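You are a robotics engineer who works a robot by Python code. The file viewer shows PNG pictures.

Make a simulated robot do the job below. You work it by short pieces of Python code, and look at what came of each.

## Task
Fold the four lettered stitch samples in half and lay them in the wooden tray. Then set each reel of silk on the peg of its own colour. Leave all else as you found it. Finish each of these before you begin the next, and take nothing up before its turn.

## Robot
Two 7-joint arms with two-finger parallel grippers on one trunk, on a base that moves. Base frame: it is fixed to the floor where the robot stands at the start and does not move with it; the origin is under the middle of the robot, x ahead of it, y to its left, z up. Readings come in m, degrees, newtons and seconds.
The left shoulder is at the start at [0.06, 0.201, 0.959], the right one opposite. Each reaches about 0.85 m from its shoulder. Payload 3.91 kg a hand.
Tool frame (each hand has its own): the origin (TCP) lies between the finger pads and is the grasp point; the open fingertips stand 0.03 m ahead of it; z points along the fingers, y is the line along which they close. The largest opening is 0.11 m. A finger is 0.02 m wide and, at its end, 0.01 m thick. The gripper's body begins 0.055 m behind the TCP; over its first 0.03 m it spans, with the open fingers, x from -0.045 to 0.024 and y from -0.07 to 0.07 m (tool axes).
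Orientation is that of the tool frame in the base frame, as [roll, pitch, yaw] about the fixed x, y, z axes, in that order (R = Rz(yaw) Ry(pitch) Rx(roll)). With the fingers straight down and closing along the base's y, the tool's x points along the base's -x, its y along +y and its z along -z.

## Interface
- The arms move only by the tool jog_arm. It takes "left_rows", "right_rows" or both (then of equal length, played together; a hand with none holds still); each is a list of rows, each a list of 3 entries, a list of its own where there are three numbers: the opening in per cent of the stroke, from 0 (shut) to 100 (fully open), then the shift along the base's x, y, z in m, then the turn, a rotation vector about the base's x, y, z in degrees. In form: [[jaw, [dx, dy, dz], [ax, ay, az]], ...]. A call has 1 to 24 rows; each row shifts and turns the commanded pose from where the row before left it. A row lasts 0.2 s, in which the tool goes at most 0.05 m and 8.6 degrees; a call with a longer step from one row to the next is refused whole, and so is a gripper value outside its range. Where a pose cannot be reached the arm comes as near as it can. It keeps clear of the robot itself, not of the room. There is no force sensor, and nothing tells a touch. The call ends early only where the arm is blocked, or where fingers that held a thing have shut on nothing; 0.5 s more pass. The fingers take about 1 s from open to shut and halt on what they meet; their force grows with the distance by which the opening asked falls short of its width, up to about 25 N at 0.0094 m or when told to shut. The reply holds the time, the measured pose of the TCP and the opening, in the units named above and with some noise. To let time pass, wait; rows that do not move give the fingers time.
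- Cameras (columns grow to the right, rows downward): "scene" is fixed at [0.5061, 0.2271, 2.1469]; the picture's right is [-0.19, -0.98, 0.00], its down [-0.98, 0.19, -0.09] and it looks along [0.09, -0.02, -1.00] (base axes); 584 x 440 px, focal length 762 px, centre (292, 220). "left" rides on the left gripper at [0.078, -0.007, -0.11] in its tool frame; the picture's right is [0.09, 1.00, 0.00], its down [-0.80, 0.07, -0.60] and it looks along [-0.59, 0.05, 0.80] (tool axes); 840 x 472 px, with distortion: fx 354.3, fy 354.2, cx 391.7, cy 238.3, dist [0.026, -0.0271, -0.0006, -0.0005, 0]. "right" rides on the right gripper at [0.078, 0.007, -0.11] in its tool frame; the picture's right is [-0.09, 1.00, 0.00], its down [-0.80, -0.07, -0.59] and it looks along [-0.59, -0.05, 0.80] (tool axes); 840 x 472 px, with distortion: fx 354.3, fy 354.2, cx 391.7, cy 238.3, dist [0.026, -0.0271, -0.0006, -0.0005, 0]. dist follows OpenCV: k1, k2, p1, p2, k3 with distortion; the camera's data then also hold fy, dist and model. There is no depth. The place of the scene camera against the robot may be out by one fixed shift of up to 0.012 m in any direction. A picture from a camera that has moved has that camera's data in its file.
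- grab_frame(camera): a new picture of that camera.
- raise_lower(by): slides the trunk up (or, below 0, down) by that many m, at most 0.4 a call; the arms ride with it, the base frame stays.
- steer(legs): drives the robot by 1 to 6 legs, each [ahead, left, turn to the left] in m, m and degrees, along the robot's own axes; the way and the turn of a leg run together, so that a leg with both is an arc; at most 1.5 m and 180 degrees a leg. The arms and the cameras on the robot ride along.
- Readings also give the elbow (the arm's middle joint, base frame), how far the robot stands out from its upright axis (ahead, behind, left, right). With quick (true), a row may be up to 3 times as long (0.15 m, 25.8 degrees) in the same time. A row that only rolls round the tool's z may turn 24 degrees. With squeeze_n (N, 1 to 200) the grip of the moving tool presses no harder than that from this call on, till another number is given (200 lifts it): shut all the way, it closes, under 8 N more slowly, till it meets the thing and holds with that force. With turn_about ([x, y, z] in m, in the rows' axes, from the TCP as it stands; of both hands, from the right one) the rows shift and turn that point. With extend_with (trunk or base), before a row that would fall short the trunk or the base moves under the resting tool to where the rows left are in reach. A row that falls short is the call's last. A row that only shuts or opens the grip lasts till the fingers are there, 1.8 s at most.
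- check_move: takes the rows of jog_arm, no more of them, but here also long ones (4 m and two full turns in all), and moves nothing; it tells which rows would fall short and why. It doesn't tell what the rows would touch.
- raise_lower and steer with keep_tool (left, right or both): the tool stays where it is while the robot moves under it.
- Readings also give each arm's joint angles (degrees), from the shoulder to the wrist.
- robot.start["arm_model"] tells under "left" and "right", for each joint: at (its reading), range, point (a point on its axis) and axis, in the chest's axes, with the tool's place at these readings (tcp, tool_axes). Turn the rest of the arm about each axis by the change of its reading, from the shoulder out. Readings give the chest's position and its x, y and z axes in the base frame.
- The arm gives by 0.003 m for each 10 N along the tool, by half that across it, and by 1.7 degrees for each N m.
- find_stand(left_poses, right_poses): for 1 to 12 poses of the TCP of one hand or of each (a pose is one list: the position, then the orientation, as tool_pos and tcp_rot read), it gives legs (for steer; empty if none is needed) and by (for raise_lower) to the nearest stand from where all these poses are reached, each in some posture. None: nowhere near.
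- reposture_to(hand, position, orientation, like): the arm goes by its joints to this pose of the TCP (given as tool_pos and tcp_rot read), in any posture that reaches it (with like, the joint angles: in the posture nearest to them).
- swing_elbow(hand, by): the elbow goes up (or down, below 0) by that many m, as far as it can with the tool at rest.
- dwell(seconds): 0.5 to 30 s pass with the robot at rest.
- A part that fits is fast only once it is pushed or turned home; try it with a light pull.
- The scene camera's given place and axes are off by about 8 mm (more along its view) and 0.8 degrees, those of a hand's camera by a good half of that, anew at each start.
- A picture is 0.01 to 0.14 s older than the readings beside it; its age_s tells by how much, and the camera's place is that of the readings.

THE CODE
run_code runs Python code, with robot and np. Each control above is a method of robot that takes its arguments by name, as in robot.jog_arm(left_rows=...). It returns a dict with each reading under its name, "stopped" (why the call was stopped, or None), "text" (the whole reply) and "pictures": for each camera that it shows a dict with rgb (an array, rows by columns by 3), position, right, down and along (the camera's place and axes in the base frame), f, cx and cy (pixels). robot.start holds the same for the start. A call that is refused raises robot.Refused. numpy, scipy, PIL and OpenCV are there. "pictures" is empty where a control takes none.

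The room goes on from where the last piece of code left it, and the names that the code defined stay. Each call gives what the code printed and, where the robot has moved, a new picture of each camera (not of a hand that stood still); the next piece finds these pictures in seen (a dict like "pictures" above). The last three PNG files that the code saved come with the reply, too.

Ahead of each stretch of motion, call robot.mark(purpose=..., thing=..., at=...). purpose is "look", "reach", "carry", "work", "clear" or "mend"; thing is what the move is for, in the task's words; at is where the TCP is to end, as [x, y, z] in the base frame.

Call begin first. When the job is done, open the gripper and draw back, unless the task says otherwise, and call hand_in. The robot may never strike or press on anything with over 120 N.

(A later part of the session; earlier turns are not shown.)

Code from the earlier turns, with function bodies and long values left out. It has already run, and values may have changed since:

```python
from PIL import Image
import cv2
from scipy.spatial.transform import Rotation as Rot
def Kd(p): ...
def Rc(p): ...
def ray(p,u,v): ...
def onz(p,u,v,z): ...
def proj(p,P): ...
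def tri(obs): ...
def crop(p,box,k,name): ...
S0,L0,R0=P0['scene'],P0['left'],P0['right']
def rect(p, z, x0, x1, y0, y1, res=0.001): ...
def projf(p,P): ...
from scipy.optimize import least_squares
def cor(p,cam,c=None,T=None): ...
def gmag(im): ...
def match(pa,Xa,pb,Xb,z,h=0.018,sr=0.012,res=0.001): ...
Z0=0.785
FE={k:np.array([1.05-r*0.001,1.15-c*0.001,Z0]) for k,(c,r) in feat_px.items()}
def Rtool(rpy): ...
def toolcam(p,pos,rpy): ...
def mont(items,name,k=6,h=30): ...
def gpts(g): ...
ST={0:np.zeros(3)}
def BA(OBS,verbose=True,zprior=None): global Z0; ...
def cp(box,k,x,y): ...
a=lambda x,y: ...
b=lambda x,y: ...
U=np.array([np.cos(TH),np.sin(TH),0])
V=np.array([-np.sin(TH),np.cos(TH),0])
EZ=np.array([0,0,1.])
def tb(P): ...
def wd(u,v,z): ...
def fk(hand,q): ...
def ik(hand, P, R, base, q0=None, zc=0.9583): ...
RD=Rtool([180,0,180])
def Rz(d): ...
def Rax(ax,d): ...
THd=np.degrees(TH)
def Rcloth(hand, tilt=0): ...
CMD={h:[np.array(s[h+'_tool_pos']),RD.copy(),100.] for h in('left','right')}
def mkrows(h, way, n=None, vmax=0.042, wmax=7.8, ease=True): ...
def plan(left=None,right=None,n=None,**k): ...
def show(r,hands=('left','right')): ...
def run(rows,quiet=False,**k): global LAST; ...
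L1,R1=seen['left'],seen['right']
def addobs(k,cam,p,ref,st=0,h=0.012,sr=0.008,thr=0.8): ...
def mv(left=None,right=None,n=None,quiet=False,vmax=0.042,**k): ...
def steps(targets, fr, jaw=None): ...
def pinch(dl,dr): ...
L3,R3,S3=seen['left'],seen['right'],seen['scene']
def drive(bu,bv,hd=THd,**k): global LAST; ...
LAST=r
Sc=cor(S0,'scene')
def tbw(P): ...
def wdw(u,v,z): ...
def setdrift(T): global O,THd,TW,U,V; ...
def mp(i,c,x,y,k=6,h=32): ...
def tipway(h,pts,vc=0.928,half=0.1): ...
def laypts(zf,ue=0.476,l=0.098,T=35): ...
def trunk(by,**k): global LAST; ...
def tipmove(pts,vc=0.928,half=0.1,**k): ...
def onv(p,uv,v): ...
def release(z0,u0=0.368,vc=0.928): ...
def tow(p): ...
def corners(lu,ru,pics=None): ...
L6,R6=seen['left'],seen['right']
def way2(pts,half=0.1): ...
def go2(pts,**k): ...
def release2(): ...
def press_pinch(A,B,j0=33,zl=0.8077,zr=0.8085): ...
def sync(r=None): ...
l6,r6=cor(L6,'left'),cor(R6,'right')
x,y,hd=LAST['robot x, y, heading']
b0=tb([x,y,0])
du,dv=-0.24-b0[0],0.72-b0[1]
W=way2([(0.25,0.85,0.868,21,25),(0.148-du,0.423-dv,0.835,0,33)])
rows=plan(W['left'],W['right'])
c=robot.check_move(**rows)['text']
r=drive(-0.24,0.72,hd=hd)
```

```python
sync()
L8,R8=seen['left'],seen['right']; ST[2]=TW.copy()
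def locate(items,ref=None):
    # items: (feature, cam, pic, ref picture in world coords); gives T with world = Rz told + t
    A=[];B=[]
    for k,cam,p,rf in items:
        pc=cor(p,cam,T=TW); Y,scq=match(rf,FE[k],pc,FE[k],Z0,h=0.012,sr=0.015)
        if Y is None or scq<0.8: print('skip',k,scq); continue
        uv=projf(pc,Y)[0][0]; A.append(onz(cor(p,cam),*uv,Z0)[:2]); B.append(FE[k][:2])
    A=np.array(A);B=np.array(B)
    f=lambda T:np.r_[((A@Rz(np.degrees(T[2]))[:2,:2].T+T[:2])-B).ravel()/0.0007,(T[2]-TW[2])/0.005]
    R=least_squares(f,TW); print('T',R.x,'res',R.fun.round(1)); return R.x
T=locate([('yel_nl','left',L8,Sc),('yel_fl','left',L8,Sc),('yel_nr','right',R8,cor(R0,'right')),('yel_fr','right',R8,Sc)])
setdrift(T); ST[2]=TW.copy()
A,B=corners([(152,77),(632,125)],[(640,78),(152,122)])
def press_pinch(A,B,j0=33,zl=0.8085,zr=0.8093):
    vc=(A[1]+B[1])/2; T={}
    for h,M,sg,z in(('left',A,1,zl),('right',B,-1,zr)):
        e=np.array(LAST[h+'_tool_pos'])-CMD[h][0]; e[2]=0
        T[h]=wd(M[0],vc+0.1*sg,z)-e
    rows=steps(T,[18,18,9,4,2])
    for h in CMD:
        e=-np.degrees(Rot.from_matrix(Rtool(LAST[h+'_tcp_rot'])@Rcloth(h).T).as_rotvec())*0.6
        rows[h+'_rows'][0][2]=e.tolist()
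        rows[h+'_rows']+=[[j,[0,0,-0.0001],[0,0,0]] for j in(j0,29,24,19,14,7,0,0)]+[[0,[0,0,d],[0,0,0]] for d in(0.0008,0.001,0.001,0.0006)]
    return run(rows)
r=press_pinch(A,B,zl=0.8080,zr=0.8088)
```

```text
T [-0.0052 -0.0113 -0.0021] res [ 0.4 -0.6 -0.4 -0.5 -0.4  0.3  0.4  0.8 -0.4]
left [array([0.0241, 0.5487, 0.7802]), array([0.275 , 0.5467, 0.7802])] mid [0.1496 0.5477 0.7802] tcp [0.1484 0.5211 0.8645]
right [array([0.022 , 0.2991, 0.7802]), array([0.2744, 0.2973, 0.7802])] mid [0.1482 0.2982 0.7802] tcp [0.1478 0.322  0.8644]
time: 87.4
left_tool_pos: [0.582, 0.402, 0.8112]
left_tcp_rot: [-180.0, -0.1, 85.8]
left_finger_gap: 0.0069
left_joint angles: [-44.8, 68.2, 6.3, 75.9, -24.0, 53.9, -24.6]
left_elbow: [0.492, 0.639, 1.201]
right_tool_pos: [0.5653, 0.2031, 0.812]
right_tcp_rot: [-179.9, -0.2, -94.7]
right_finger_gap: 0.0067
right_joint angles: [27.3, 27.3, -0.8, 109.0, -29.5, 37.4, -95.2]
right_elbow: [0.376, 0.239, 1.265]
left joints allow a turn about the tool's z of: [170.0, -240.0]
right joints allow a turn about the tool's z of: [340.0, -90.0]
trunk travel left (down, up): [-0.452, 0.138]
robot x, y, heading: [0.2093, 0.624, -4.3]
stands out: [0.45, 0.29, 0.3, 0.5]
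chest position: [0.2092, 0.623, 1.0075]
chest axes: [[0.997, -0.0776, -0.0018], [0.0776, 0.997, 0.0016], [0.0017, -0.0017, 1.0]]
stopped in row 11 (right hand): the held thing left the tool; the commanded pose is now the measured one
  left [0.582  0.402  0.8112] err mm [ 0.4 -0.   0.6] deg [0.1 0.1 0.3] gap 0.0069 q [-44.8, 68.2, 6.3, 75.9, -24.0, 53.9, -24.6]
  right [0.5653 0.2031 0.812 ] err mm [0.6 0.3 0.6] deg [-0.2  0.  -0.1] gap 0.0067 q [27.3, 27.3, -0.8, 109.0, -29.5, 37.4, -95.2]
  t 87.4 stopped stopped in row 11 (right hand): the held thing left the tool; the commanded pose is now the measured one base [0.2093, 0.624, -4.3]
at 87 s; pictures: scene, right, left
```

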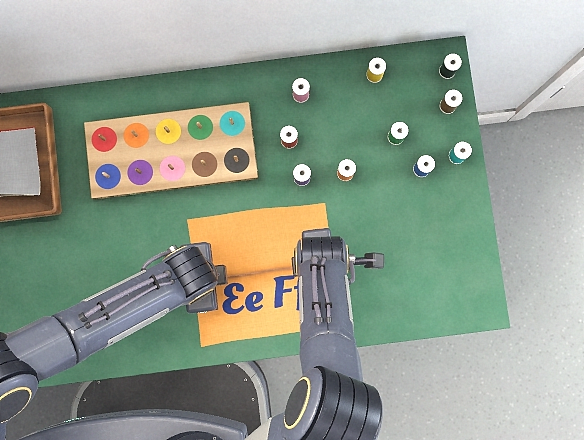

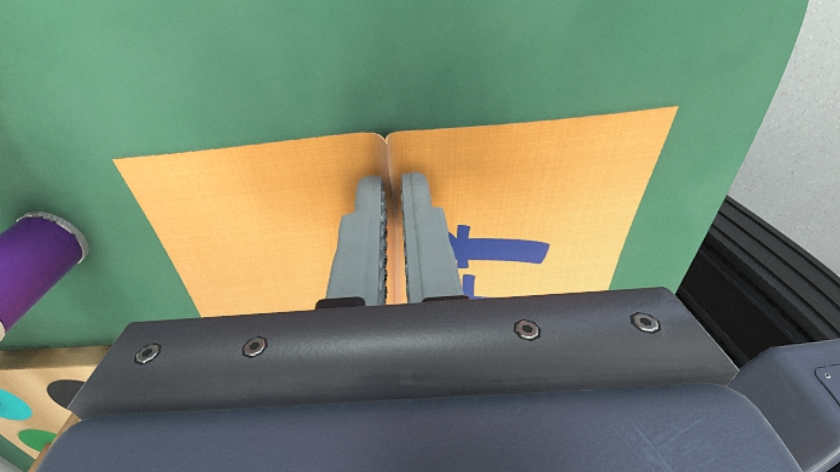

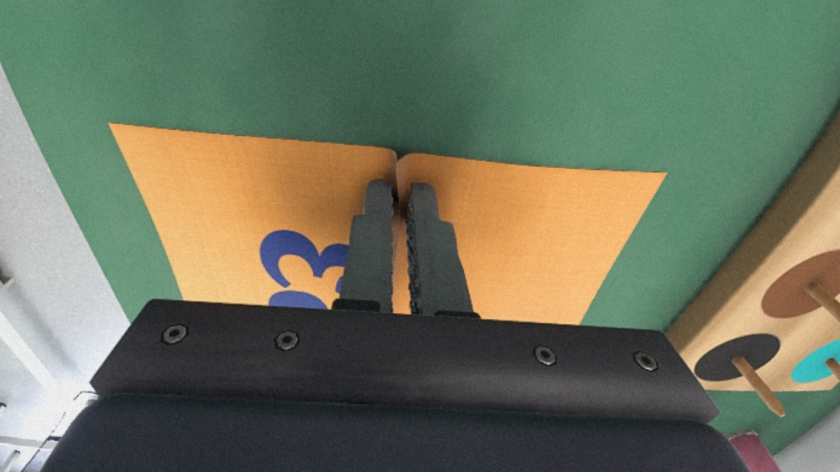

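```python
sync()
robot.mark(purpose='work',thing='fold the yellow stitch sample by lifting its middle line',at=wd(0.148,0.523,0.96).tolist())
r=run({h+'_rows':[[0,[0,0,0],[0,0,0]]] for h in CMD})
assert 0.001<r['left_finger_gap']<0.004 and 0.001<r['right_finger_gap']<0.004
W=way2([(0.149,0.423,0.885,0,0),(0.158,0.47,0.935,2,0),(0.20,0.65,0.957,9,0),(0.28,0.84,0.96,19,0),(0.385,0.918,0.96,27,0),(0.452,0.928,0.945,30,0),(0.467,0.928,0.918,30,0)])
rows=plan(W['left'],W['right'],vmax=0.037); print(len(rows['left_rows']))
c=robot.check_move(**rows)['text']; print(c)
assert 'every row' in c
r=run(rows)
robot.mark(purpose='carry',thing='folded yellow stitch sample into the wooden tray',at=wd(0.341,1.028,0.845).tolist())
```

```text
left [0.5819 0.4016 0.8111] err mm [-0.1 -0.4 -0.1] deg [0.1 0.1 0. ] gap 0.0019 q [-44.8, 68.4, 6.3, 75.7, -24.0, 54.0, -24.6]
  right [0.5653 0.2035 0.8122] err mm [0.  0.4 0.2] deg [ 0.   0.1 -0. ] gap 0.0019 q [27.3, 27.3, -0.8, 109.0, -29.4, 37.5, -95.2]
  t 88.0 stopped None base [0.2093, 0.6241, -4.3]
23
every row is in reach
  left [0.922  0.8814 0.9437] err mm [-0.2 -0.8 -0.3] deg [ 0.   0.1 -0.2] gap 0.0019 q [7.5, 43.9, 1.3, 64.4, -22.7, 40.7, -89.2]
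  right [0.9066 0.6823 0.9435] err mm [-0.1 -0.5 -0.5] deg [-0.1  0.1  0.1] gap 0.0019 q [-29.0, 74.4, 12.1, 33.1, -49.0, 62.8, -45.5]
  t 93.8 stopped None base [0.2092, 0.6241, -4.3]
at 94 s; pictures: scene, right, left
```

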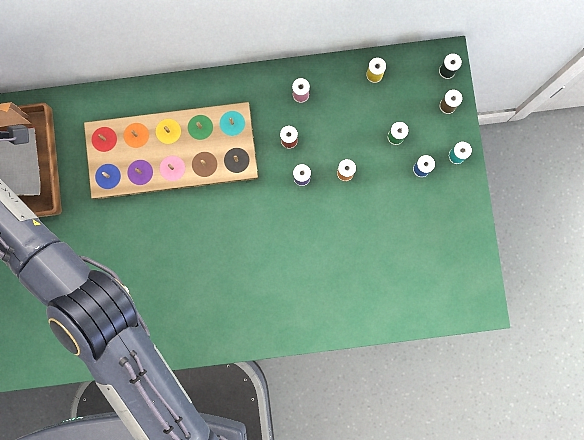

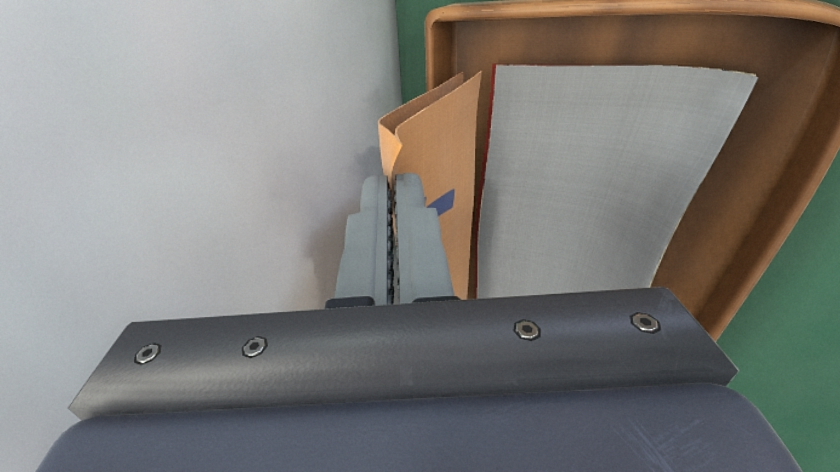

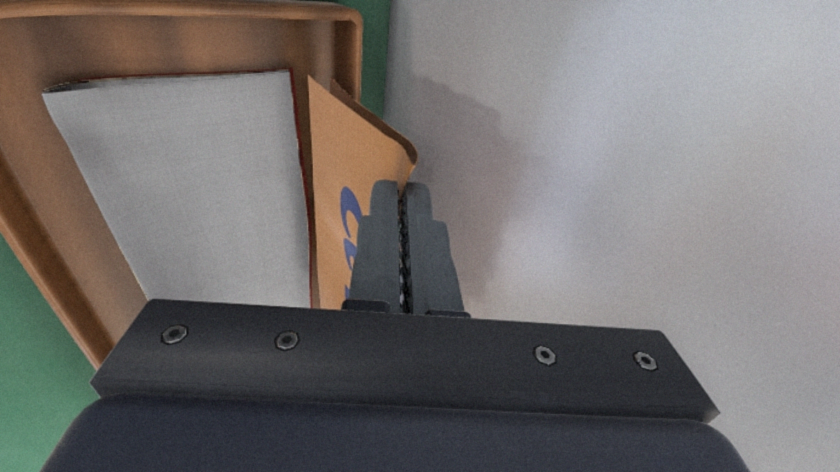

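```python
sc=tow(seen['scene']); rr=cor(seen['right'],'right')
X,e=tri([(sc,39.6,193.8),(rr,757,75)]); print(tb(X),e)
zt=float(np.clip(X[2]+0.011,0.814,0.822))
W=way2([(0.452,0.928,0.905,30,0),(0.428,0.928,0.883,30,0),(0.398,0.928,0.856,30,0),(0.371,0.928,zt+0.014,30,0),(0.354,0.928,zt,30,0)])
rows=plan(W['left'],W['right'],vmax=0.02)
c=robot.check_move(**rows)['text']; print(c,zt)
assert 'every row' in c
r=run(rows)
```

```text
[0.3377 0.8008 0.7986] [0.0008, 0.0008]
every row is in reach 0.814
  left [0.809  0.8903 0.8402] err mm [-0.5 -0.6  0.2] deg [-0.   0.  -0.2] gap 0.0019 q [7.8, 37.6, -7.7, 97.6, -28.2, 12.3, -82.1]
  right [0.7941 0.6912 0.8395] err mm [ 0.1 -0.3 -0.5] deg [-0.1  0.   0.2] gap 0.0019 q [-33.4, 65.6, 3.6, 74.1, -60.8, 41.2, -13.4]
  t 96.6 stopped None base [0.2092, 0.6241, -4.3]
at 97 s; pictures: scene, right, left
```

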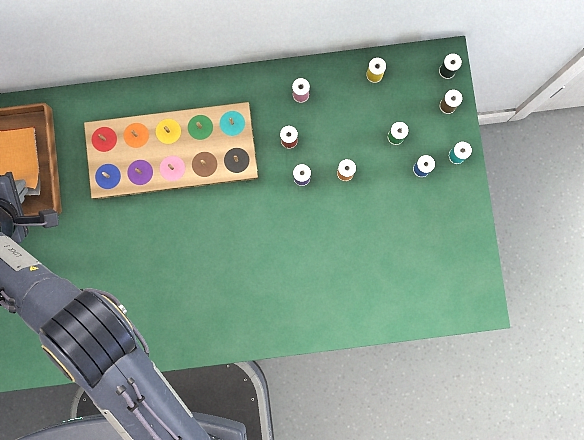

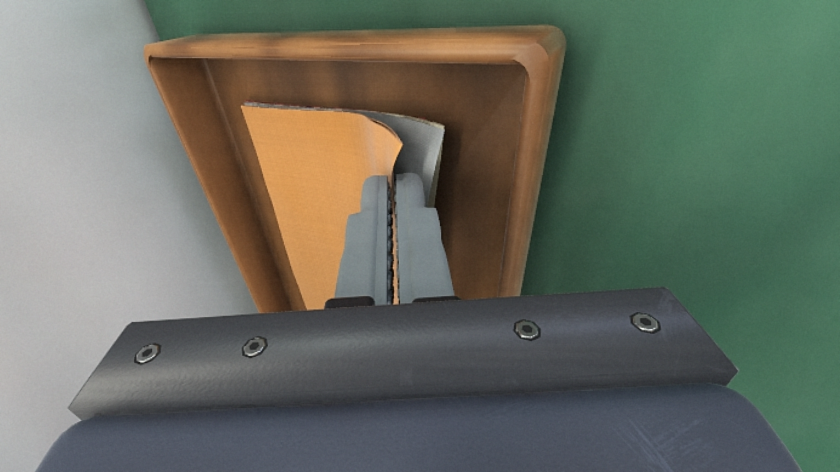

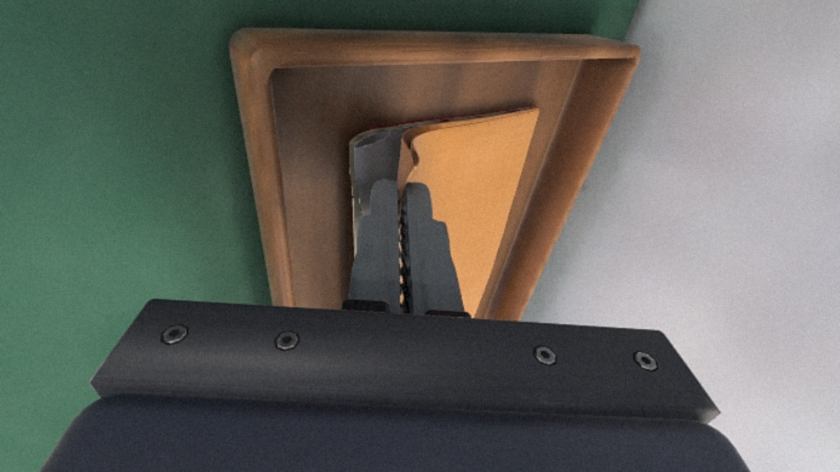

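```python
robot.mark(purpose='clear',thing='yellow stitch sample in the tray',at=wd(0.295,1.028,0.89).tolist())
r=run(release2())
```

```text
left [0.7707 0.8935 0.8895] err mm [-0.9 -0.4  0. ] deg [-0.1  0.1 -0.1] gap 0.0199 q [7.1, 26.9, -6.7, 104.9, -28.3, 16.2, -82.6]
  right [0.7551 0.6944 0.8885] err mm [-1.1 -0.1 -1. ] deg [-0.2  0.2 -0.3] gap 0.0199 q [-37.0, 57.4, 4.6, 81.4, -58.8, 44.8, -11.3]
  t 99.1 stopped None base [0.2092, 0.6241, -4.3]
at 99 s; pictures: scene, right, left
```

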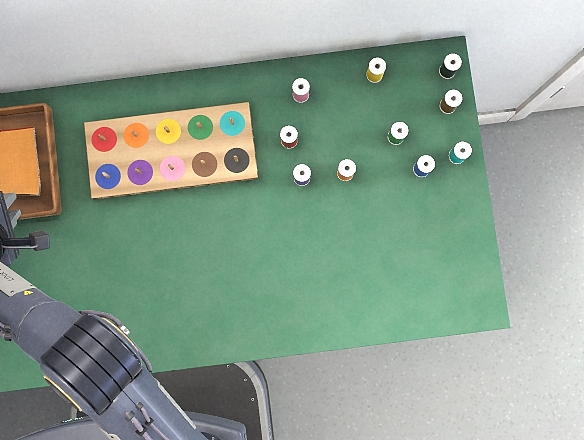

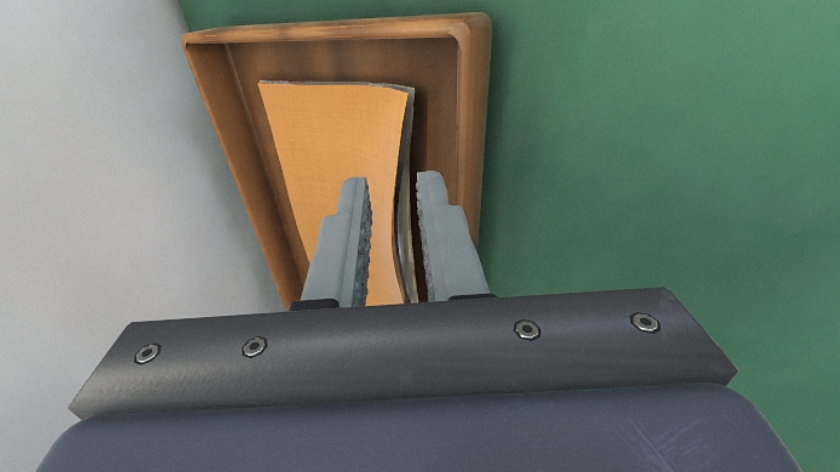

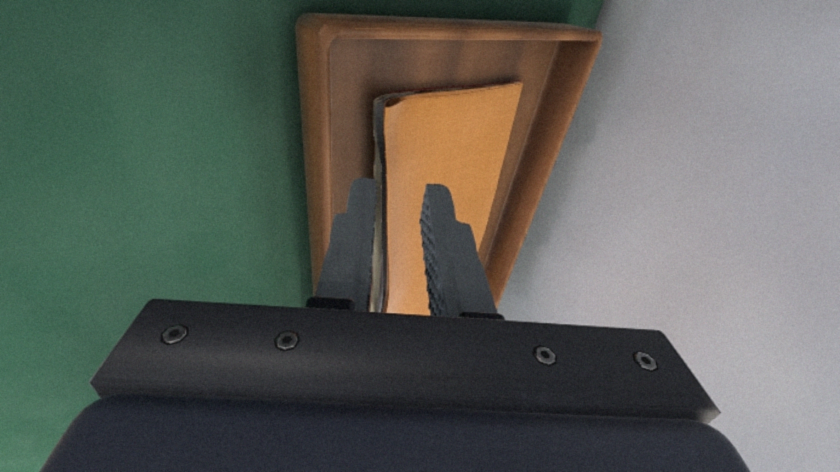

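```python
L9,R9,S9=seen['left'],seen['right'],seen['scene']
a_=cv2.resize(L9['rgb'][60:320,350:550],None,fx=4,fy=4,interpolation=cv2.INTER_CUBIC); b_=cv2.resize(R9['rgb'][60:320,240:440],None,fx=4,fy=4,interpolation=cv2.INTER_CUBIC)
Image.fromarray(np.hstack([a_,b_])).save('pile.png')
Sw=cor(S9,'scene'); l3,r3,l1,r1=cor(L3,'left'),cor(R3,'right'),cor(L1,'left'),cor(R1,'right')
print(tri([(Sw,346.8,168.2),(l3,628,130),(l1,755,216)]),tri([(Sw,462.5,150.3),(r3,152,143),(r1,30,232)]))
RP={'pink':(301,86.6),'yellow':(377,66),'black':(452.8,62),'brown':(453.3,98.3),'red':(289,134.3),'green':(399.8,130.3),'teal':(462.5,150.3),'blue':(426.3,164.2),'orange':(346.8,168.2),'purple':(302,173)}
def disc(p,X,rad=0.015,res=0.0003,h=0.024):
    # centre and radius of a reel's white top near X, in the plane of X
    im=rect(p,X[2],X[0]-h,X[0]+h,X[1]-h,X[1]+h,res); g=im.min(-1).astype(np.float32); g=cv2.GaussianBlur(g,(0,0),1.0)
    n=g.shape[0]; yy,xx=np.mgrid[:g.shape[0],:g.shape[1]]
    wv=np.percentile(g,88); m=(g>0.72*wv).astype(np.uint8)
    m=cv2.morphologyEx(m,cv2.MORPH_OPEN,np.ones((9,9),np.uint8))
    nl,lab,st,ce=cv2.connectedComponentsWithStats(m)
    if nl<2: return None
    i=1+np.argmax(st[1:,4]/(1+((ce[1:]-n/2)**2).sum(1)*res**2/0.012**2)); m=(lab==i).astype(np.uint8)
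    cs,_=cv2.findContours(m,cv2.RETR_EXTERNAL,cv2.CHAIN_APPROX_NONE); c=max(cs,key=len)[:,0].astype(float)
    R=least_squares(lambda q:np.hypot(c[:,0]-q[0],c[:,1]-q[1])-q[2],[*ce[i],rad/res],loss='cauchy',f_scale=1.0)
    q=R.x
    # hole
    rr_=np.hypot(xx-q[0],yy-q[1]); hm=(rr_<0.0075/res)&(g<0.75*wv)
    hc=np.array([xx[hm].mean(),yy[hm].mean()]) if hm.sum()>20 else q[:2]
    to=lambda c:np.array([X[0]+h-c[1]*res,X[1]+h-c[0]*res,X[2]])
    return dict(c=to(q),r=(q[2]+.5)*res,inl=float((np.abs(R.fun)<1.5).mean()),hole=to(hc),hr=np.sqrt(hm.sum()/np.pi)*res,im=im)
REEL={}
for k,uv in RP.items():
    X=onz(Sw,*uv,0.829); obs=[]
    for nm,p in(('S',Sw),('l3',l3),('r3',r3),('l1',l1),('r1',r1)):
        q=projf(p,X)[0][0]
        if nm!='S' and not(15<q[0]<825 and 15<q[1]<(290 if 90<q[0]<700 else 460)): continue
        d=disc(p,X)
        if d and d['inl']>0.6 and 0.012<d['r']<0.018: obs.append((p,*projf(p,d['c'])[0][0])); print('  ',k,nm,tbw(d['c']),round(d['r'],4),round(d['hr'],4),round(d['inl'],2))
    if len(obs)>1: X,e=tri(obs); print(k,tbw(X),e)
    REEL[k]=tbw(X)
```

```text
(array([0.7163, 0.1081, 0.8318]), [0.0003, 0.0003, 0.0003]) (array([ 0.7064, -0.0954,  0.833 ]), [0.0004, 0.0008, 0.0004])
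   pink S [0.466 0.315 0.829] 0.0152 0.0049 0.9
   yellow S [0.4861 0.1764 0.829 ] 0.0151 0.0048 0.96
   black S [0.4766 0.0436 0.829 ] 0.0151 0.0045 0.93
   brown S [0.4118 0.0518 0.829 ] 0.0153 0.0044 0.95
   red S [0.3839 0.3466 0.829 ] 0.0152 0.0046 0.93
   green S [0.3667 0.1534 0.829 ] 0.0152 0.0044 0.91
   green l3 [0.3688 0.1521 0.829 ] 0.0158 0.0042 0.77
   green r3 [0.3701 0.1568 0.829 ] 0.0158 0.0044 0.66
   green l1 [0.3713 0.1499 0.829 ] 0.0158 0.0038 0.8
green [0.3662 0.154  0.8323] [0.0002, 0.0004, 0.0006, 0.0002]
   teal S [0.318  0.0491 0.829 ] 0.0153 0.0043 0.91
   teal r3 [0.3205 0.0511 0.829 ] 0.0157 0.0044 0.75
teal [0.3175 0.0499 0.833 ] [0.0002, 0.0002]
   blue S [0.3022 0.1158 0.829 ] 0.0153 0.004 0.9
   blue l3 [0.3034 0.1145 0.829 ] 0.0161 0.0042 0.63
   blue r3 [0.3043 0.1185 0.829 ] 0.0159 0.0043 0.62
blue [0.3019 0.1165 0.8319] [0.0002, 0.0004, 0.0004]
   orange S [0.312  0.2532 0.829 ] 0.0154 0.0043 0.86
   orange l3 [0.3136 0.2525 0.829 ] 0.0158 0.0042 0.97
   orange l1 [0.3155 0.2517 0.829 ] 0.0157 0.0042 0.78
orange [0.3115 0.2534 0.8321] [0.0, 0.0, 0.0]
   purple S [0.3132 0.3322 0.829 ] 0.0154 0.0042 0.91
at 99 s; pictures: pile.png
```

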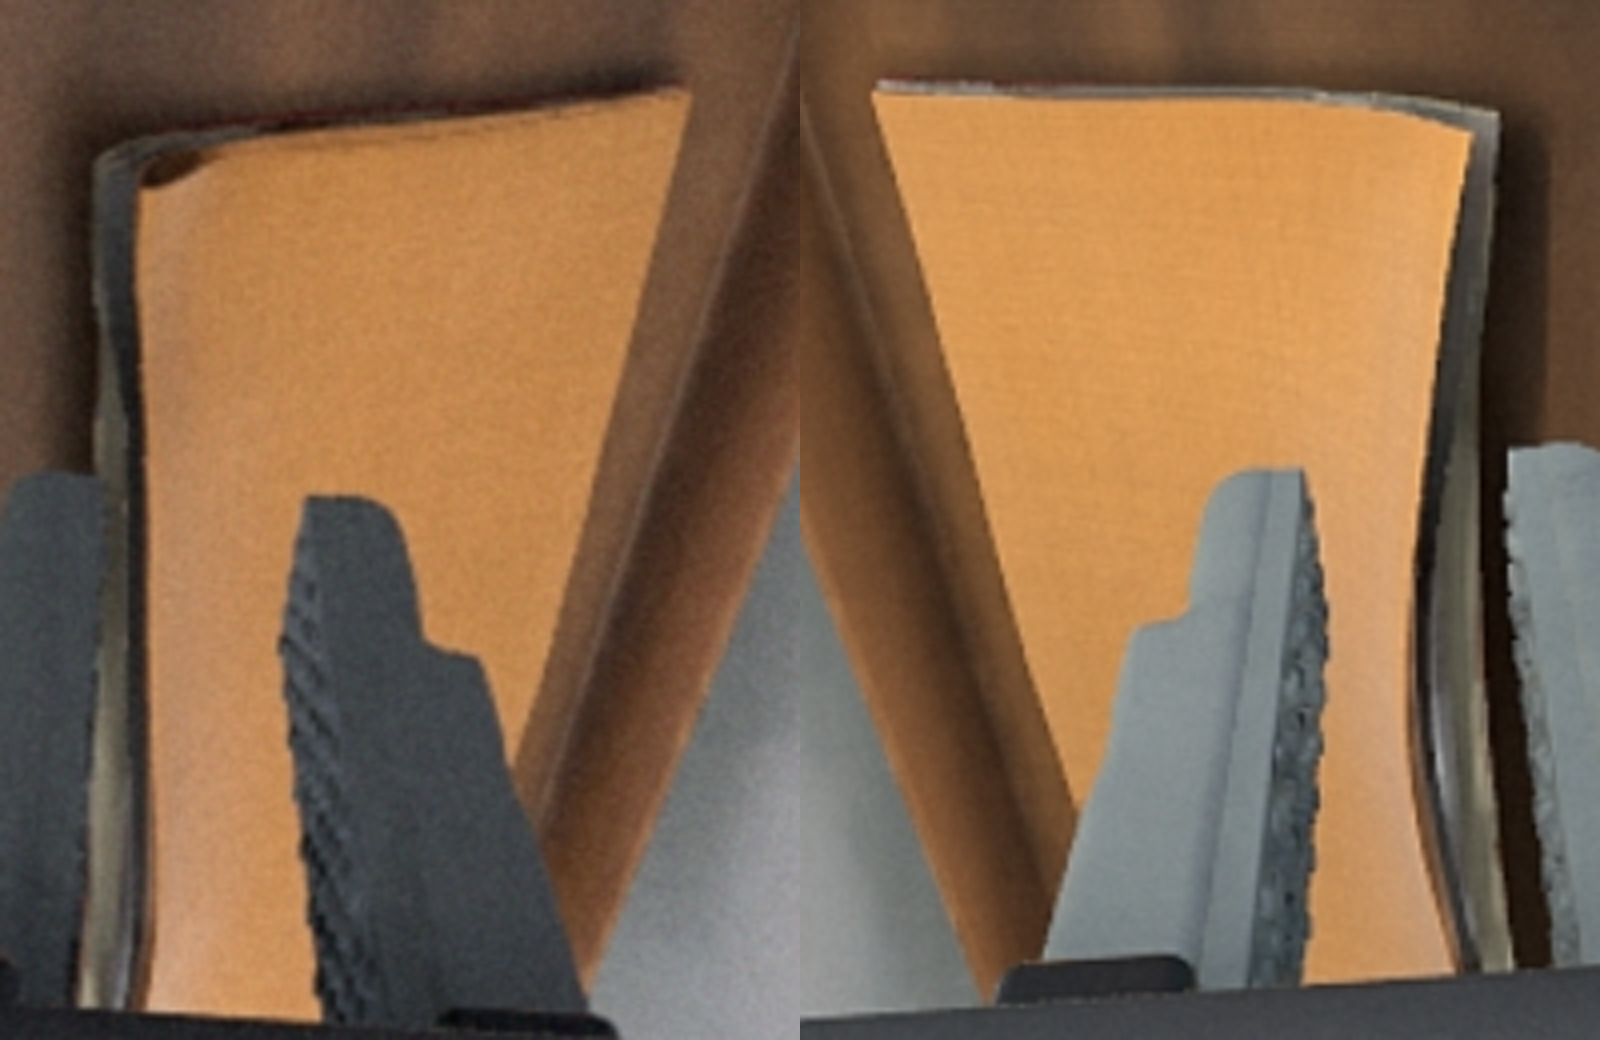

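```python
ZT=0.8322; ZB=0.7952; ZP=0.830
for k,uv in RP.items(): REEL[k]=tbw(disc(Sw,onz(Sw,*uv,ZT))['c'])
PP={'red':(104,139),'orange':(136,135),'yellow':(168,131),'green':(200,127),'teal':(232,123),'blue':(107.5,176),'purple':(140,172),'pink':(172,168),'brown':(204,164),'black':(236.5,160)}
def patch(p,X,res=0.0004,h=0.028,rad=0.0225):
    # centre of a coloured patch on the board, from its rim
    im=rect(p,X[2],X[0]-h,X[0]+h,X[1]-h,X[1]+h,res); g=gmag(im); n=g.shape[0]/2
    from scipy.ndimage import map_coordinates
    an=np.linspace(0,2*np.pi,90,endpoint=False); c=np.array([n,n]); rs=np.arange(0.016,0.0275,0.0001)/res
    for it in range(3):
        G=map_coordinates(g,[c[1]+np.outer(np.sin(an),rs),c[0]+np.outer(np.cos(an),rs)],order=1); rb=rs[G.argmax(1)]
        pts=np.c_[c[0]+rb*np.cos(an),c[1]+rb*np.sin(an)]
        R=least_squares(lambda q:np.hypot(pts[:,0]-q[0],pts[:,1]-q[1])-q[2],[*c,rad/res],loss='cauchy',f_scale=0.7); c=R.x[:2]
    return dict(c=np.array([X[0]+h-c[1]*res,X[1]+h-c[0]*res,X[2]]),r=R.x[2]*res,inl=float((np.abs(R.fun)<1.2).mean()),im=im)
PEG={}
for k,uv in PP.items():
    d=patch(Sw,onz(Sw,*uv,ZB)); PEG[k]=tbw(d['c']); print(k,'peg',PEG[k],round(d['r'],4),round(d['inl'],2),'reel',REEL[k])
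def Rreel(az,t): return Rz(THd+az)@Rax([0,1,0],-t)@RD
print(Rreel(0,30)[:,2],Rreel(0,30)[:,0])
for bu,bv,t in[(-0.225,0.44,28),(-0.225,0.47,28)]:
    B=(*wd(bu,bv,0)[:2],THd); sh=np.array([bu+0.06,bv-0.2]); print('stand',bu,bv,t)
    for k in PP:
        o=[]
        for X,z in((REEL[k],0.825),(REEL[k],0.91),(PEG[k],0.91),(PEG[k],0.84)):
            az=np.degrees(np.arctan2(X[1]-sh[1],X[0]-sh[0])); q,e=ik('right',wd(X[0],X[1],z),Rreel(az,t),B,[-10,60,10,60,-40,45,30],1.008); o.append((int(az),int(q[3]),int(q[5]),e))
        print(' ',k,o)
```

```text
red peg [0.4236 0.6772 0.7952] 0.0228 0.99 reel [0.3832 0.3466 0.8322]
orange peg [0.4237 0.6191 0.7952] 0.023 0.99 reel [0.3115 0.2534 0.8322]
yellow peg [0.4238 0.5609 0.7952] 0.0228 0.91 reel [0.4851 0.1769 0.8322]
green peg [0.4239 0.5029 0.7952] 0.0229 1.0 reel [0.366  0.154  0.8322]
teal peg [0.424  0.4448 0.7952] 0.0228 0.99 reel [0.3175 0.0498 0.8322]
blue peg [0.3555 0.6771 0.7952] 0.0228 1.0 reel [0.3017 0.1165 0.8322]
purple peg [0.3556 0.6189 0.7952] 0.0229 1.0 reel [0.3127 0.3323 0.8322]
pink peg [0.3553 0.5608 0.7952] 0.0228 0.69 reel [0.4651 0.315  0.8322]
brown peg [0.3558 0.5027 0.7952] 0.0229 1.0 reel [0.4111 0.0525 0.8322]
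black peg [0.356  0.4447 0.7952] 0.0228 1.0 reel [0.4757 0.0443 0.8322]
[ 0.4985 -0.0387 -0.866 ] [-0.8634  0.067  -0.5   ]
stand -0.225 0.44 28
  red [(11, 89, 21, 0.0), (11, 87, 33, 0.0), (36, 15, 63, 0.0), (36, 21, 54, 0.0)]
  orange [(1, 108, 6, 0.0), (1, 106, 25, 0.0), (32, 40, 53, 0.0), (32, 42, 46, 0.0)]
  yellow [(-5, 62, 34, 0.0), (-5, 60, 44, 0.0), (28, 53, 48, 0.0), (28, 55, 40, 0.0)]
  green [(-9, 94, 16, 0.0), (-9, 92, 30, 0.0), (24, 62, 44, 0.0), (24, 64, 36, 0.0)]
  teal [(-21, 99, 13, 0.0), (-21, 97, 27, 0.0), (19, 69, 41, 0.0), (19, 71, 33, 0.0)]
  blue [(-14, 107, 7, 0.0), (-14, 105, 24, 0.0), (40, 49, 50, 0.0), (40, 51, 42, 0.0)]
  purple [(10, 106, 8, 0.0), (10, 104, 27, 0.0), (36, 63, 44, 0.0), (36, 65, 36, 0.0)]
  pink [(6, 68, 32, 0.0), (6, 66, 42, 0.0), (31, 73, 40, 0.0), (31, 75, 31, 0.0)]
  brown [(-18, 77, 26, 0.0), (-18, 75, 37, 0.0), (26, 81, 37, 0.0), (26, 82, 27, 0.0)]
  black [(-16, 56, 37, 0.0), (-16, 54, 46, 0.0), (21, 87, 34, 0.0), (21, 89, 24, 0.0)]
stand -0.225 0.47 28
  red [(7, 90, 20, 0.0), (7, 88, 33, 0.0), (34, 31, 57, 0.0), (34, 34, 49, 0.0)]
  orange [(-1, 108, 6, 0.0), (-1, 106, 25, 0.0), (30, 47, 50, 0.0), (30, 50, 43, 0.0)]
  yellow [(-8, 60, 35, 0.0), (-8, 58, 44, 0.0), (26, 58, 46, 0.0), (26, 60, 38, 0.0)]
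  green [(-12, 93, 17, 0.0), (-12, 91, 30, 0.0), (21, 66, 43, 0.0), (21, 68, 34, 0.0)]
  teal [(-24, 96, 14, 0.0), (-24, 94, 28, 0.0), (16, 72, 40, 0.0), (16, 74, 31, 0.0)]
  blue [(-18, 105, 8, 0.0), (-18, 103, 25, 0.0), (38, 57, 47, 0.0), (38, 59, 39, 0.0)]
  purple [(7, 107, 7, 0.0), (7, 105, 26, 0.0), (33, 68, 42, 0.0), (33, 70, 34, 0.0)]
  pink [(4, 69, 31, 0.0), (4, 67, 42, 0.0), (29, 77, 38, 0.0), (29, 79, 29, 0.0)]
  brown [(-20, 74, 27, 0.0), (-20, 72, 38, 0.0), (24, 84, 35, 0.0), (24, 86, 25, 0.0)]
  black [(-19, 52, 38, 0.0), (-19, 50, 48, 0.0), (18, 89, 33, 0.0), (18, 91, 22, 0.0)]
at 99 s; pictures: none, as the robot has not moved
```

```python
BU,BV=-0.23,0.49
x,y,hd=LAST['robot x, y, heading']; b0=tb([x,y,0]); du,dv=BU-b0[0],BV-b0[1]; print(b0)
SH=np.array([BU+0.06,BV-0.2])
def azi(X): return float(np.degrees(np.arctan2(X[1]-SH[1],X[0]-SH[0])))
ZG=0.825
def hover(X,t,az=None,d=0.065):
    R=Rreel(azi(X) if az is None else az,t); a=np.array([R[0,2],R[1,2],0])*0.6; 
    return wd(X[0],X[1],ZG)+d*(EZ-a),R
P,R=hover(REEL['red'],28,d=0.075)
Wl=[(wd(0.12-du,0.84-dv,0.95),Rcloth('left',0),18)]
Wr=[(wd(0.30,0.74,0.925),Rot.from_rotvec(0.35*Rot.from_matrix(R@CMD['right'][1].T).as_rotvec()).as_matrix()@CMD['right'][1],28),(P-du*U-dv*V,R,46)]
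rows=plan(Wl,Wr); print(len(rows['left_rows']))
c=robot.check_move(**rows)['text']; print(c)
assert 'every row' in c
robot.mark(purpose='reach',thing='red reel of silk',at=wd(*REEL['red'][:2],ZG).tolist())
r=run(rows)
r=drive(BU,BV+0.006,hd=hd); sync()
print(tb(r['left_tool_pos']),tb(r['right_tool_pos']))
```

```text
[-0.2389  0.7155  0.    ]
12
every row is in reach
  left [0.5843 0.9453 0.9504] err mm [-0.9 -0.7  0.4] deg [-0.2  0.  -0.1] gap 0.0199 q [13.3, 4.5, -3.8, 113.6, -22.3, 57.7, -95.8]
  right [0.7875 0.4324 0.8992] err mm [-0.9 -0.8 -0.8] deg [-0.3  0.2  0.1] gap 0.0508 q [-13.6, 38.9, -6.8, 93.8, -36.4, 26.2, 28.3]
  t 102.5 stopped None base [0.2092, 0.6241, -4.3]
  left [0.5756 0.7191 0.95  ] err mm [-3.1  0.3  0. ] deg [-0.2  0.   0. ] gap 0.0199 q [13.4, 4.6, -3.8, 113.6, -22.3, 57.6, -95.8]
  right [0.7784 0.2069 0.8996] err mm [-2.5  1.2 -0.4] deg [-0.3  0.2  0.2] gap 0.0508 q [-13.7, 38.9, -6.8, 93.7, -36.4, 26.2, 28.4]
  t 104.3 stopped None base [0.2021, 0.3976, -4.4]
base in table coords [-0.2284  0.4892  0.    ]
[0.1191 0.8386 0.95  ] [0.3609 0.3436 0.8996]
at 104 s; pictures: scene, right, left
```

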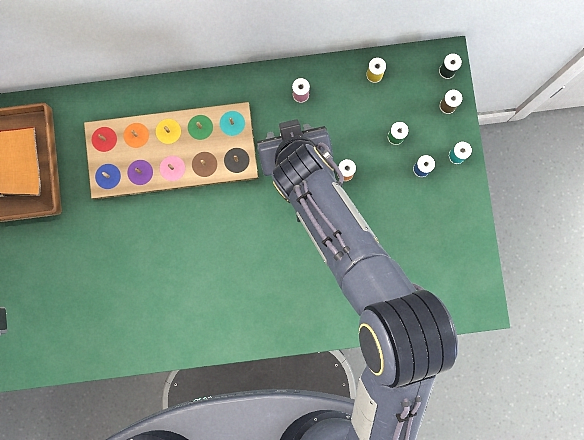

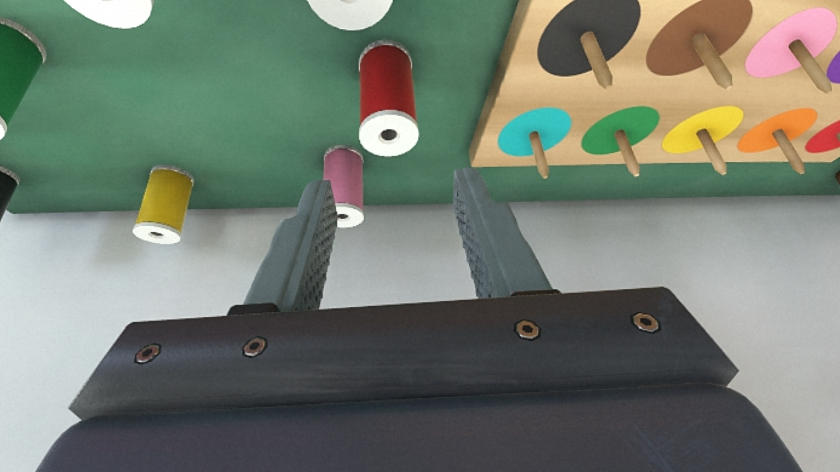

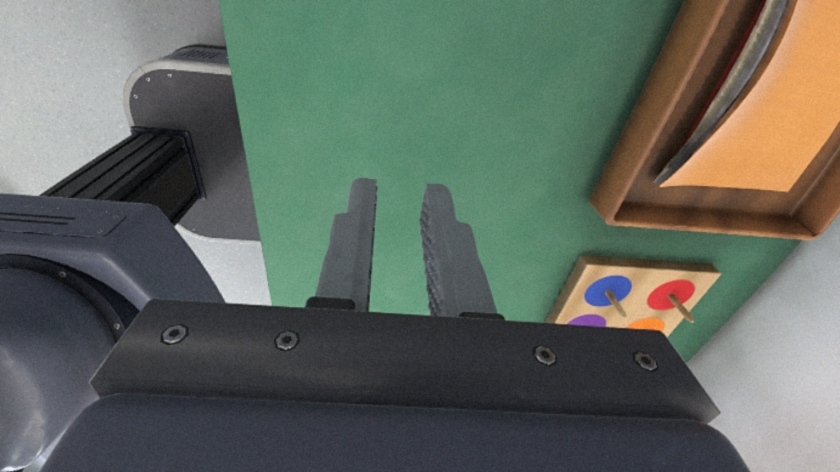

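```python
RA,LA=seen['right'],seen['left']
def circ(X,r,n=60):
    a=np.linspace(0,2*np.pi,n); return np.c_[X[0]+r*np.cos(a),X[1]+r*np.sin(a),np.full(n,X[2])]
def overlay(p,curves,box=None,k=2,name='o.png'):
    a=p['rgb']; x0,y0,x1,y1=box or (0,0,a.shape[1],a.shape[0])
    im=cv2.resize(a[y0:y1,x0:x1],None,fx=k,fy=k,interpolation=cv2.INTER_CUBIC).copy()
    for C,col in curves:
        uv,ok=projf(p,C)
        if not ok.all(): continue
        q=((uv-[x0,y0]+.5)*k-.5)*16
        cv2.polylines(im,[q.round().astype(np.int32)],False,col,1,cv2.LINE_AA,4)
    if name: Image.fromarray(im).save(name)
    return im
def pegcurves(k):
    X=wd(*PEG[k]); return [(circ(X,0.0229),(255,255,255)),(np.array([X,X+[0,0,ZP-ZB]]),(0,0,255))]
def reelcurves(X):
    return [(circ(X,0.0152),(255,0,255)),(circ(X,0.0042),(255,0,255)),(circ(X-[0,0,0.0525],0.0152),(255,0,255))]
ra,la=cor(RA,'right'),cor(LA,'left')
M=[]
for nm,p,ks in(('r',ra,['teal','green','yellow','orange','black','brown','pink']),('l',la,['blue','red'])):
    for k in ks:
        d=patch(p,wd(*PEG[k])); print(nm,k,((tb(d['c'])-PEG[k])*1000).round(1),round(d['r'],4),round(d['inl'],2)); M.append((nm,k,d))
for k in['red','yellow']:
    d=disc(ra,wd(*REEL[k])); print(k,((tb(d['c'])-REEL[k])*1000).round(1),((tb(d['hole'])-REEL[k])*1000).round(1),d['r'],d['inl'])
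overlay(ra,sum([pegcurves(k) for k in PEG],[])+sum([reelcurves(wd(*REEL[k])) for k in REEL],[]),(120,0,840,260),2)
```

```text
r teal [ 2.  -1.1  0. ] 0.023 0.92
r green [ 1.9 -0.5  0. ] 0.023 0.94
r yellow [ 1.8 -0.   0. ] 0.023 0.91
r orange [1.7 0.4 0. ] 0.0233 0.91
r black [ 1.4 -1.1  0. ] 0.0232 0.69
r brown [ 1.3 -0.5  0. ] 0.0232 0.73
r pink [ 1.6 -0.   0. ] 0.0229 0.69
l blue [-0.5 -2.4  0. ] 0.0228 0.91
l red [-0.3 -2.2  0. ] 0.0227 0.92
red [ 1.9 -2.1  0. ] [ 0.6 -2.2  0. ] 0.015289649173315531 0.8108108108108109
yellow [ 4. -4.  0.] [ 1.6 -3.1  0. ] 0.015894993721610715 0.3627906976744186
at 104 s; pictures: o.png
```

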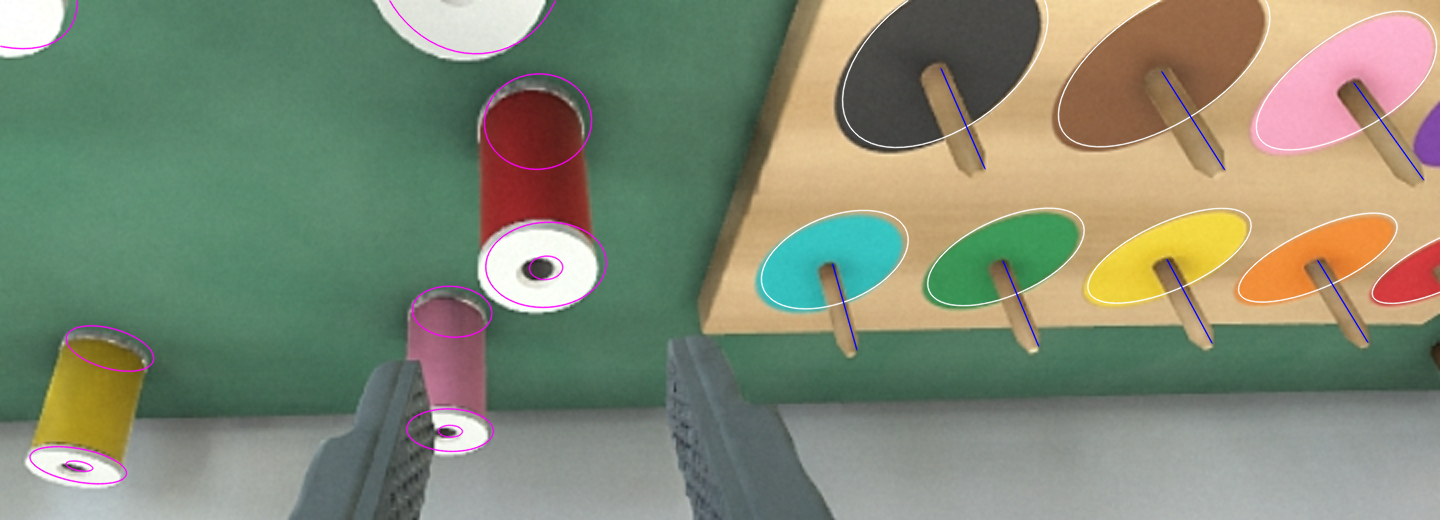

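```python
d=0.0003*U-0.0021*V; setdrift([TW[0]-d[0],TW[1]-d[1],TW[2]]); ST[3]=TW.copy()
DZ=0.0012; ZG=0.826
for k in REEL: REEL[k][2]=ZT+DZ
for k in PEG: PEG[k][2]=ZB+DZ
ZP+=DZ; ZB+=DZ; ZT+=DZ
TILT={'red':28,'orange':22,'yellow':26,'green':22,'teal':20,'blue':20,'purple':20,'pink':24,'brown':24,'black':27}
def errp(h='right'): 
    return np.array(LAST[h+'_tool_pos'])-CMD[h][0]
def grasp(k,X=None):
    X=REEL[k] if X is None else X
    R=Rreel(azi(X),TILT[k]); rows=plan(right=[(wd(X[0],X[1],ZG),R,46)],vmax=0.026)
    rows['right_rows'].append([0,[0,0,0],[0,0,0]])
    return run(rows,squeeze_n=12)
r=grasp('red')
```

```text
right [0.8001 0.2047 0.826 ] err mm [-0.9 -1.4  0. ] deg [-0.1  0.2 -0.1] gap 0.0286 q [-12.2, 49.8, -10.0, 89.8, -37.7, 17.9, 30.4]
  t 107.7 stopped None base [0.202, 0.3972, -4.4]
at 108 s; pictures: scene, right
```

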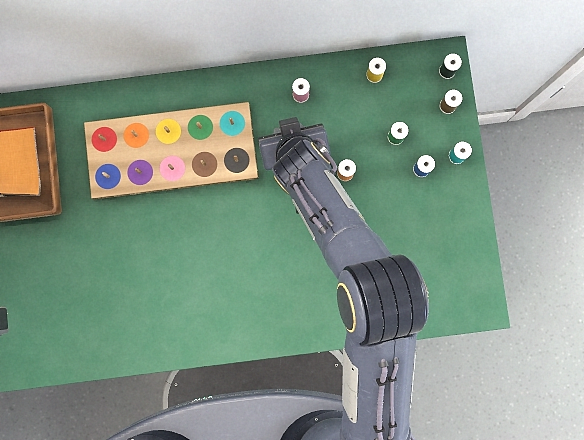

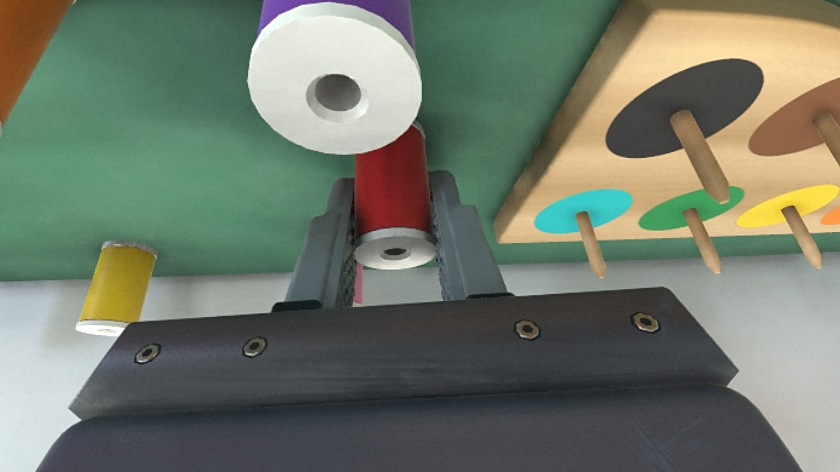

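```python
def tool(r=None,h='right'):
    r=r or LAST; return np.array(r[h+'_tool_pos']),Rtool(r[h+'_tcp_rot'])
HR=0.0528
def sethold(k):
    # the reel's top centre in the tool frame: centred between the pads, elsewhere where it stood
    global HOLD,HAX
    p,R=tool(); X=R.T@(wd(*REEL[k])-p); X[1]=0; HOLD=X; HAX=R.T@EZ; print('hold',HOLD)
def heldcurves(r=None):
    p,R=tool(r); T=p+R@HOLD; return reelcurves(T)
sethold('red'); g1=overlay(cor(seen['right'],'right'),heldcurves()+reelcurves(wd(*REEL['purple'])),(230,0,480,300),4,'g.png')
def carry(k,gap=0.006):
    X=PEG[k]; R=Rreel(azi(X),TILT[k]); R1=CMD['right'][1]
    top=wd(X[0],X[1],ZP+gap+HR); P=top-R@HOLD; P0=CMD['right'][0].copy()
    zc=0.867+HR-(R@HOLD)[2]
    rv=Rot.from_matrix(R@R1.T).as_rotvec(); Rf=lambda f:Rot.from_rotvec(rv*f).as_matrix()@R1
    D=P-P0; D[2]=0; L=np.linalg.norm(D); at=lambda s,z:np.r_[(P0+D*s/L)[:2],z]
    W=[(at(0.002,P0[2]+0.045),Rf(0),0),(at(0.03,zc-0.006),Rf(0.03/L),0),(at(L/2,zc+0.004),Rf(0.5),0),(at(L-0.025,zc),Rf(1-0.025/L),0),(P+[0.0006,0.0002,0],R,0)]
    rows=plan(right=W,vmax=0.04)
    c=robot.check_move(**rows)['text']; assert 'every row' in c,c
    robot.mark(purpose='carry',thing=k+' reel of silk to the '+k+' peg',at=(P-[0,0,ZP+gap-ZB]).tolist())
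    return run(rows)
r=carry('red')
```

```text
hold [-0.0043  0.     -0.0061]
time: 109.7
left_tool_pos: [0.5756, 0.718, 0.9503]
left_tcp_rot: [180.0, 0.2, 85.4]
left_finger_gap: 0.0199
left_joint angles: [13.4, 4.5, -3.8, 113.6, -22.3, 57.6, -95.9]
left_elbow: [0.309, 0.712, 1.323]
right_tool_pos: [0.826, 0.3317, 0.9156]
right_tcp_rot: [-180.0, 27.9, -168.0]
right_finger_gap: 0.0053
right_joint angles: [-20.6, 50.1, -0.1, 76.6, -33.4, 35.6, 23.6]
right_elbow: [0.485, 0.184, 1.243]
right joints allow a turn about the tool's z of: [200.0, -210.0]
trunk travel left (down, up): [-0.452, 0.138]
robot x, y, heading: [0.202, 0.3972, -4.4]
stands out: [0.66, 0.29, 0.45, 0.29]
chest position: [0.2, 0.3981, 1.0082]
chest axes: [[0.9969, -0.0792, -0.0019], [0.0792, 0.9969, -0.0007], [0.0019, 0.0006, 1.0]]
stopped in row 6 (right hand): the held thing left the tool; the commanded pose is now the measured one
  right [0.826  0.3317 0.9156] err mm [ -40.7 -200.6   33. ] deg [ -0.    0.1 -16.7] gap 0.0053 q [-20.6, 50.1, -0.1, 76.6, -33.4, 35.6, 23.6]
  t 109.7 stopped stopped in row 6 (right hand): the held thing left the tool; the commanded pose is now the measured one base [0.202, 0.3972, -4.4]
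at 110 s; pictures: scene, right, g.png
```

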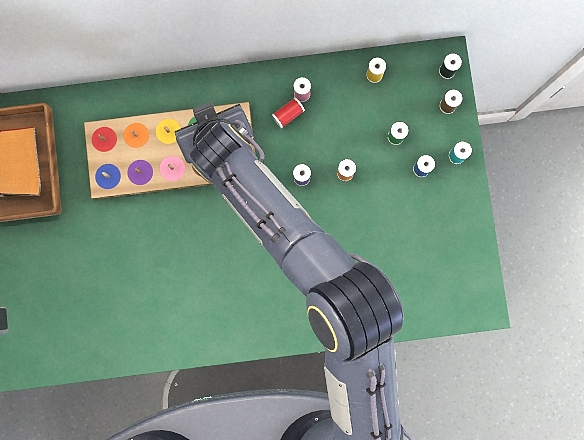

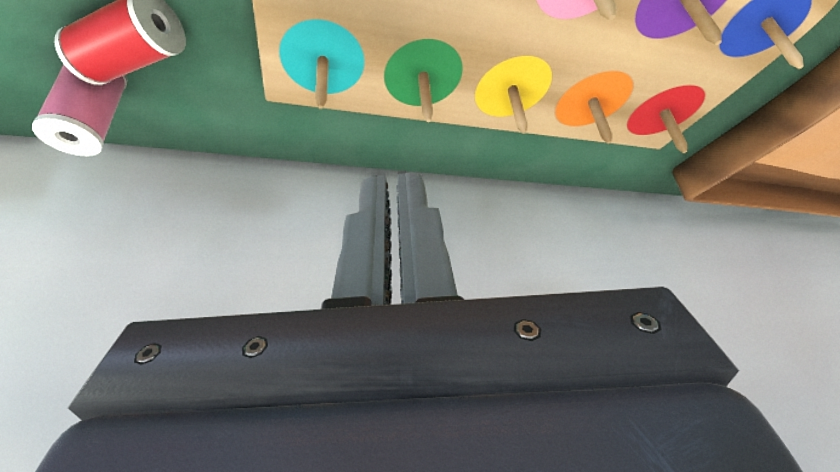

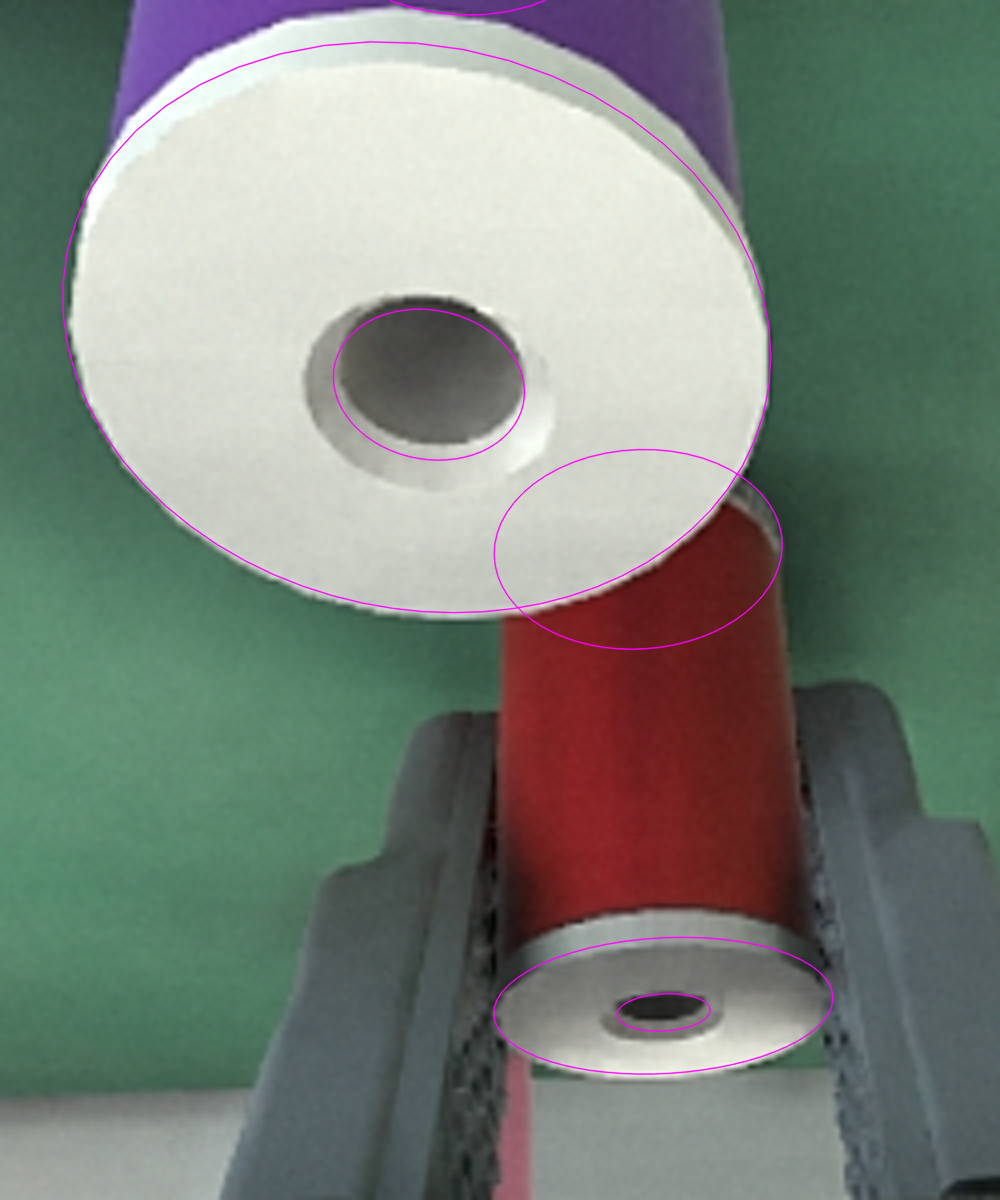

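```python
sync(); CMD['right'][2]=5.0
RB,SB=seen['right'],seen['scene']
g=robot.grab_frame(camera='scene')['pictures']['scene']; g2=robot.grab_frame(camera='right')['pictures']['right']
rb=cor(g2,'right'); sb=tow(g); sb['position']=sb['position']+[0,0,DZ]
d=disc(sb,wd(*REEL['pink'])); print('pink',tb(d['c']),REEL['pink'],d['inl']); PINK=tb(d['c'])
d=disc(rb,wd(*PINK)); print('pink r',tb(d['c']),d['inl'])
for k in PEG:
    d=patch(rb,wd(*PEG[k])); print(k,((tb(d['c'])-PEG[k])*1000).round(1),round(d['r'],4),round(d['inl'],2))
crop(g,(255,70,330,140),12,'a.png'); crop(g2,(20,0,220,170),5,'b.png')
```

```text
pink [0.4662 0.3127 0.8334] [0.4651 0.315  0.8334] 0.9140893470790378
pink r [0.4671 0.3128 0.8334] 0.802675585284281
red [-0.2  0.9  0. ] 0.0229 0.96
orange [-0.1  0.7  0. ] 0.0231 0.93
yellow [0.1 0.6 0. ] 0.0229 0.91
green [0.2 0.5 0. ] 0.023 0.94
teal [0.3 0.3 0. ] 0.023 0.93
blue [-0.2  1.   0. ] 0.0229 0.6
purple [-0.2  0.8  0. ] 0.0231 0.5
pink [6.6 1.5 0. ] 0.0167 0.59
brown [4.3 0.6 0. ] 0.016 0.7
black [-0.2 -0.2  0. ] 0.016 1.0
at 110 s; pictures: a.png, b.png
```

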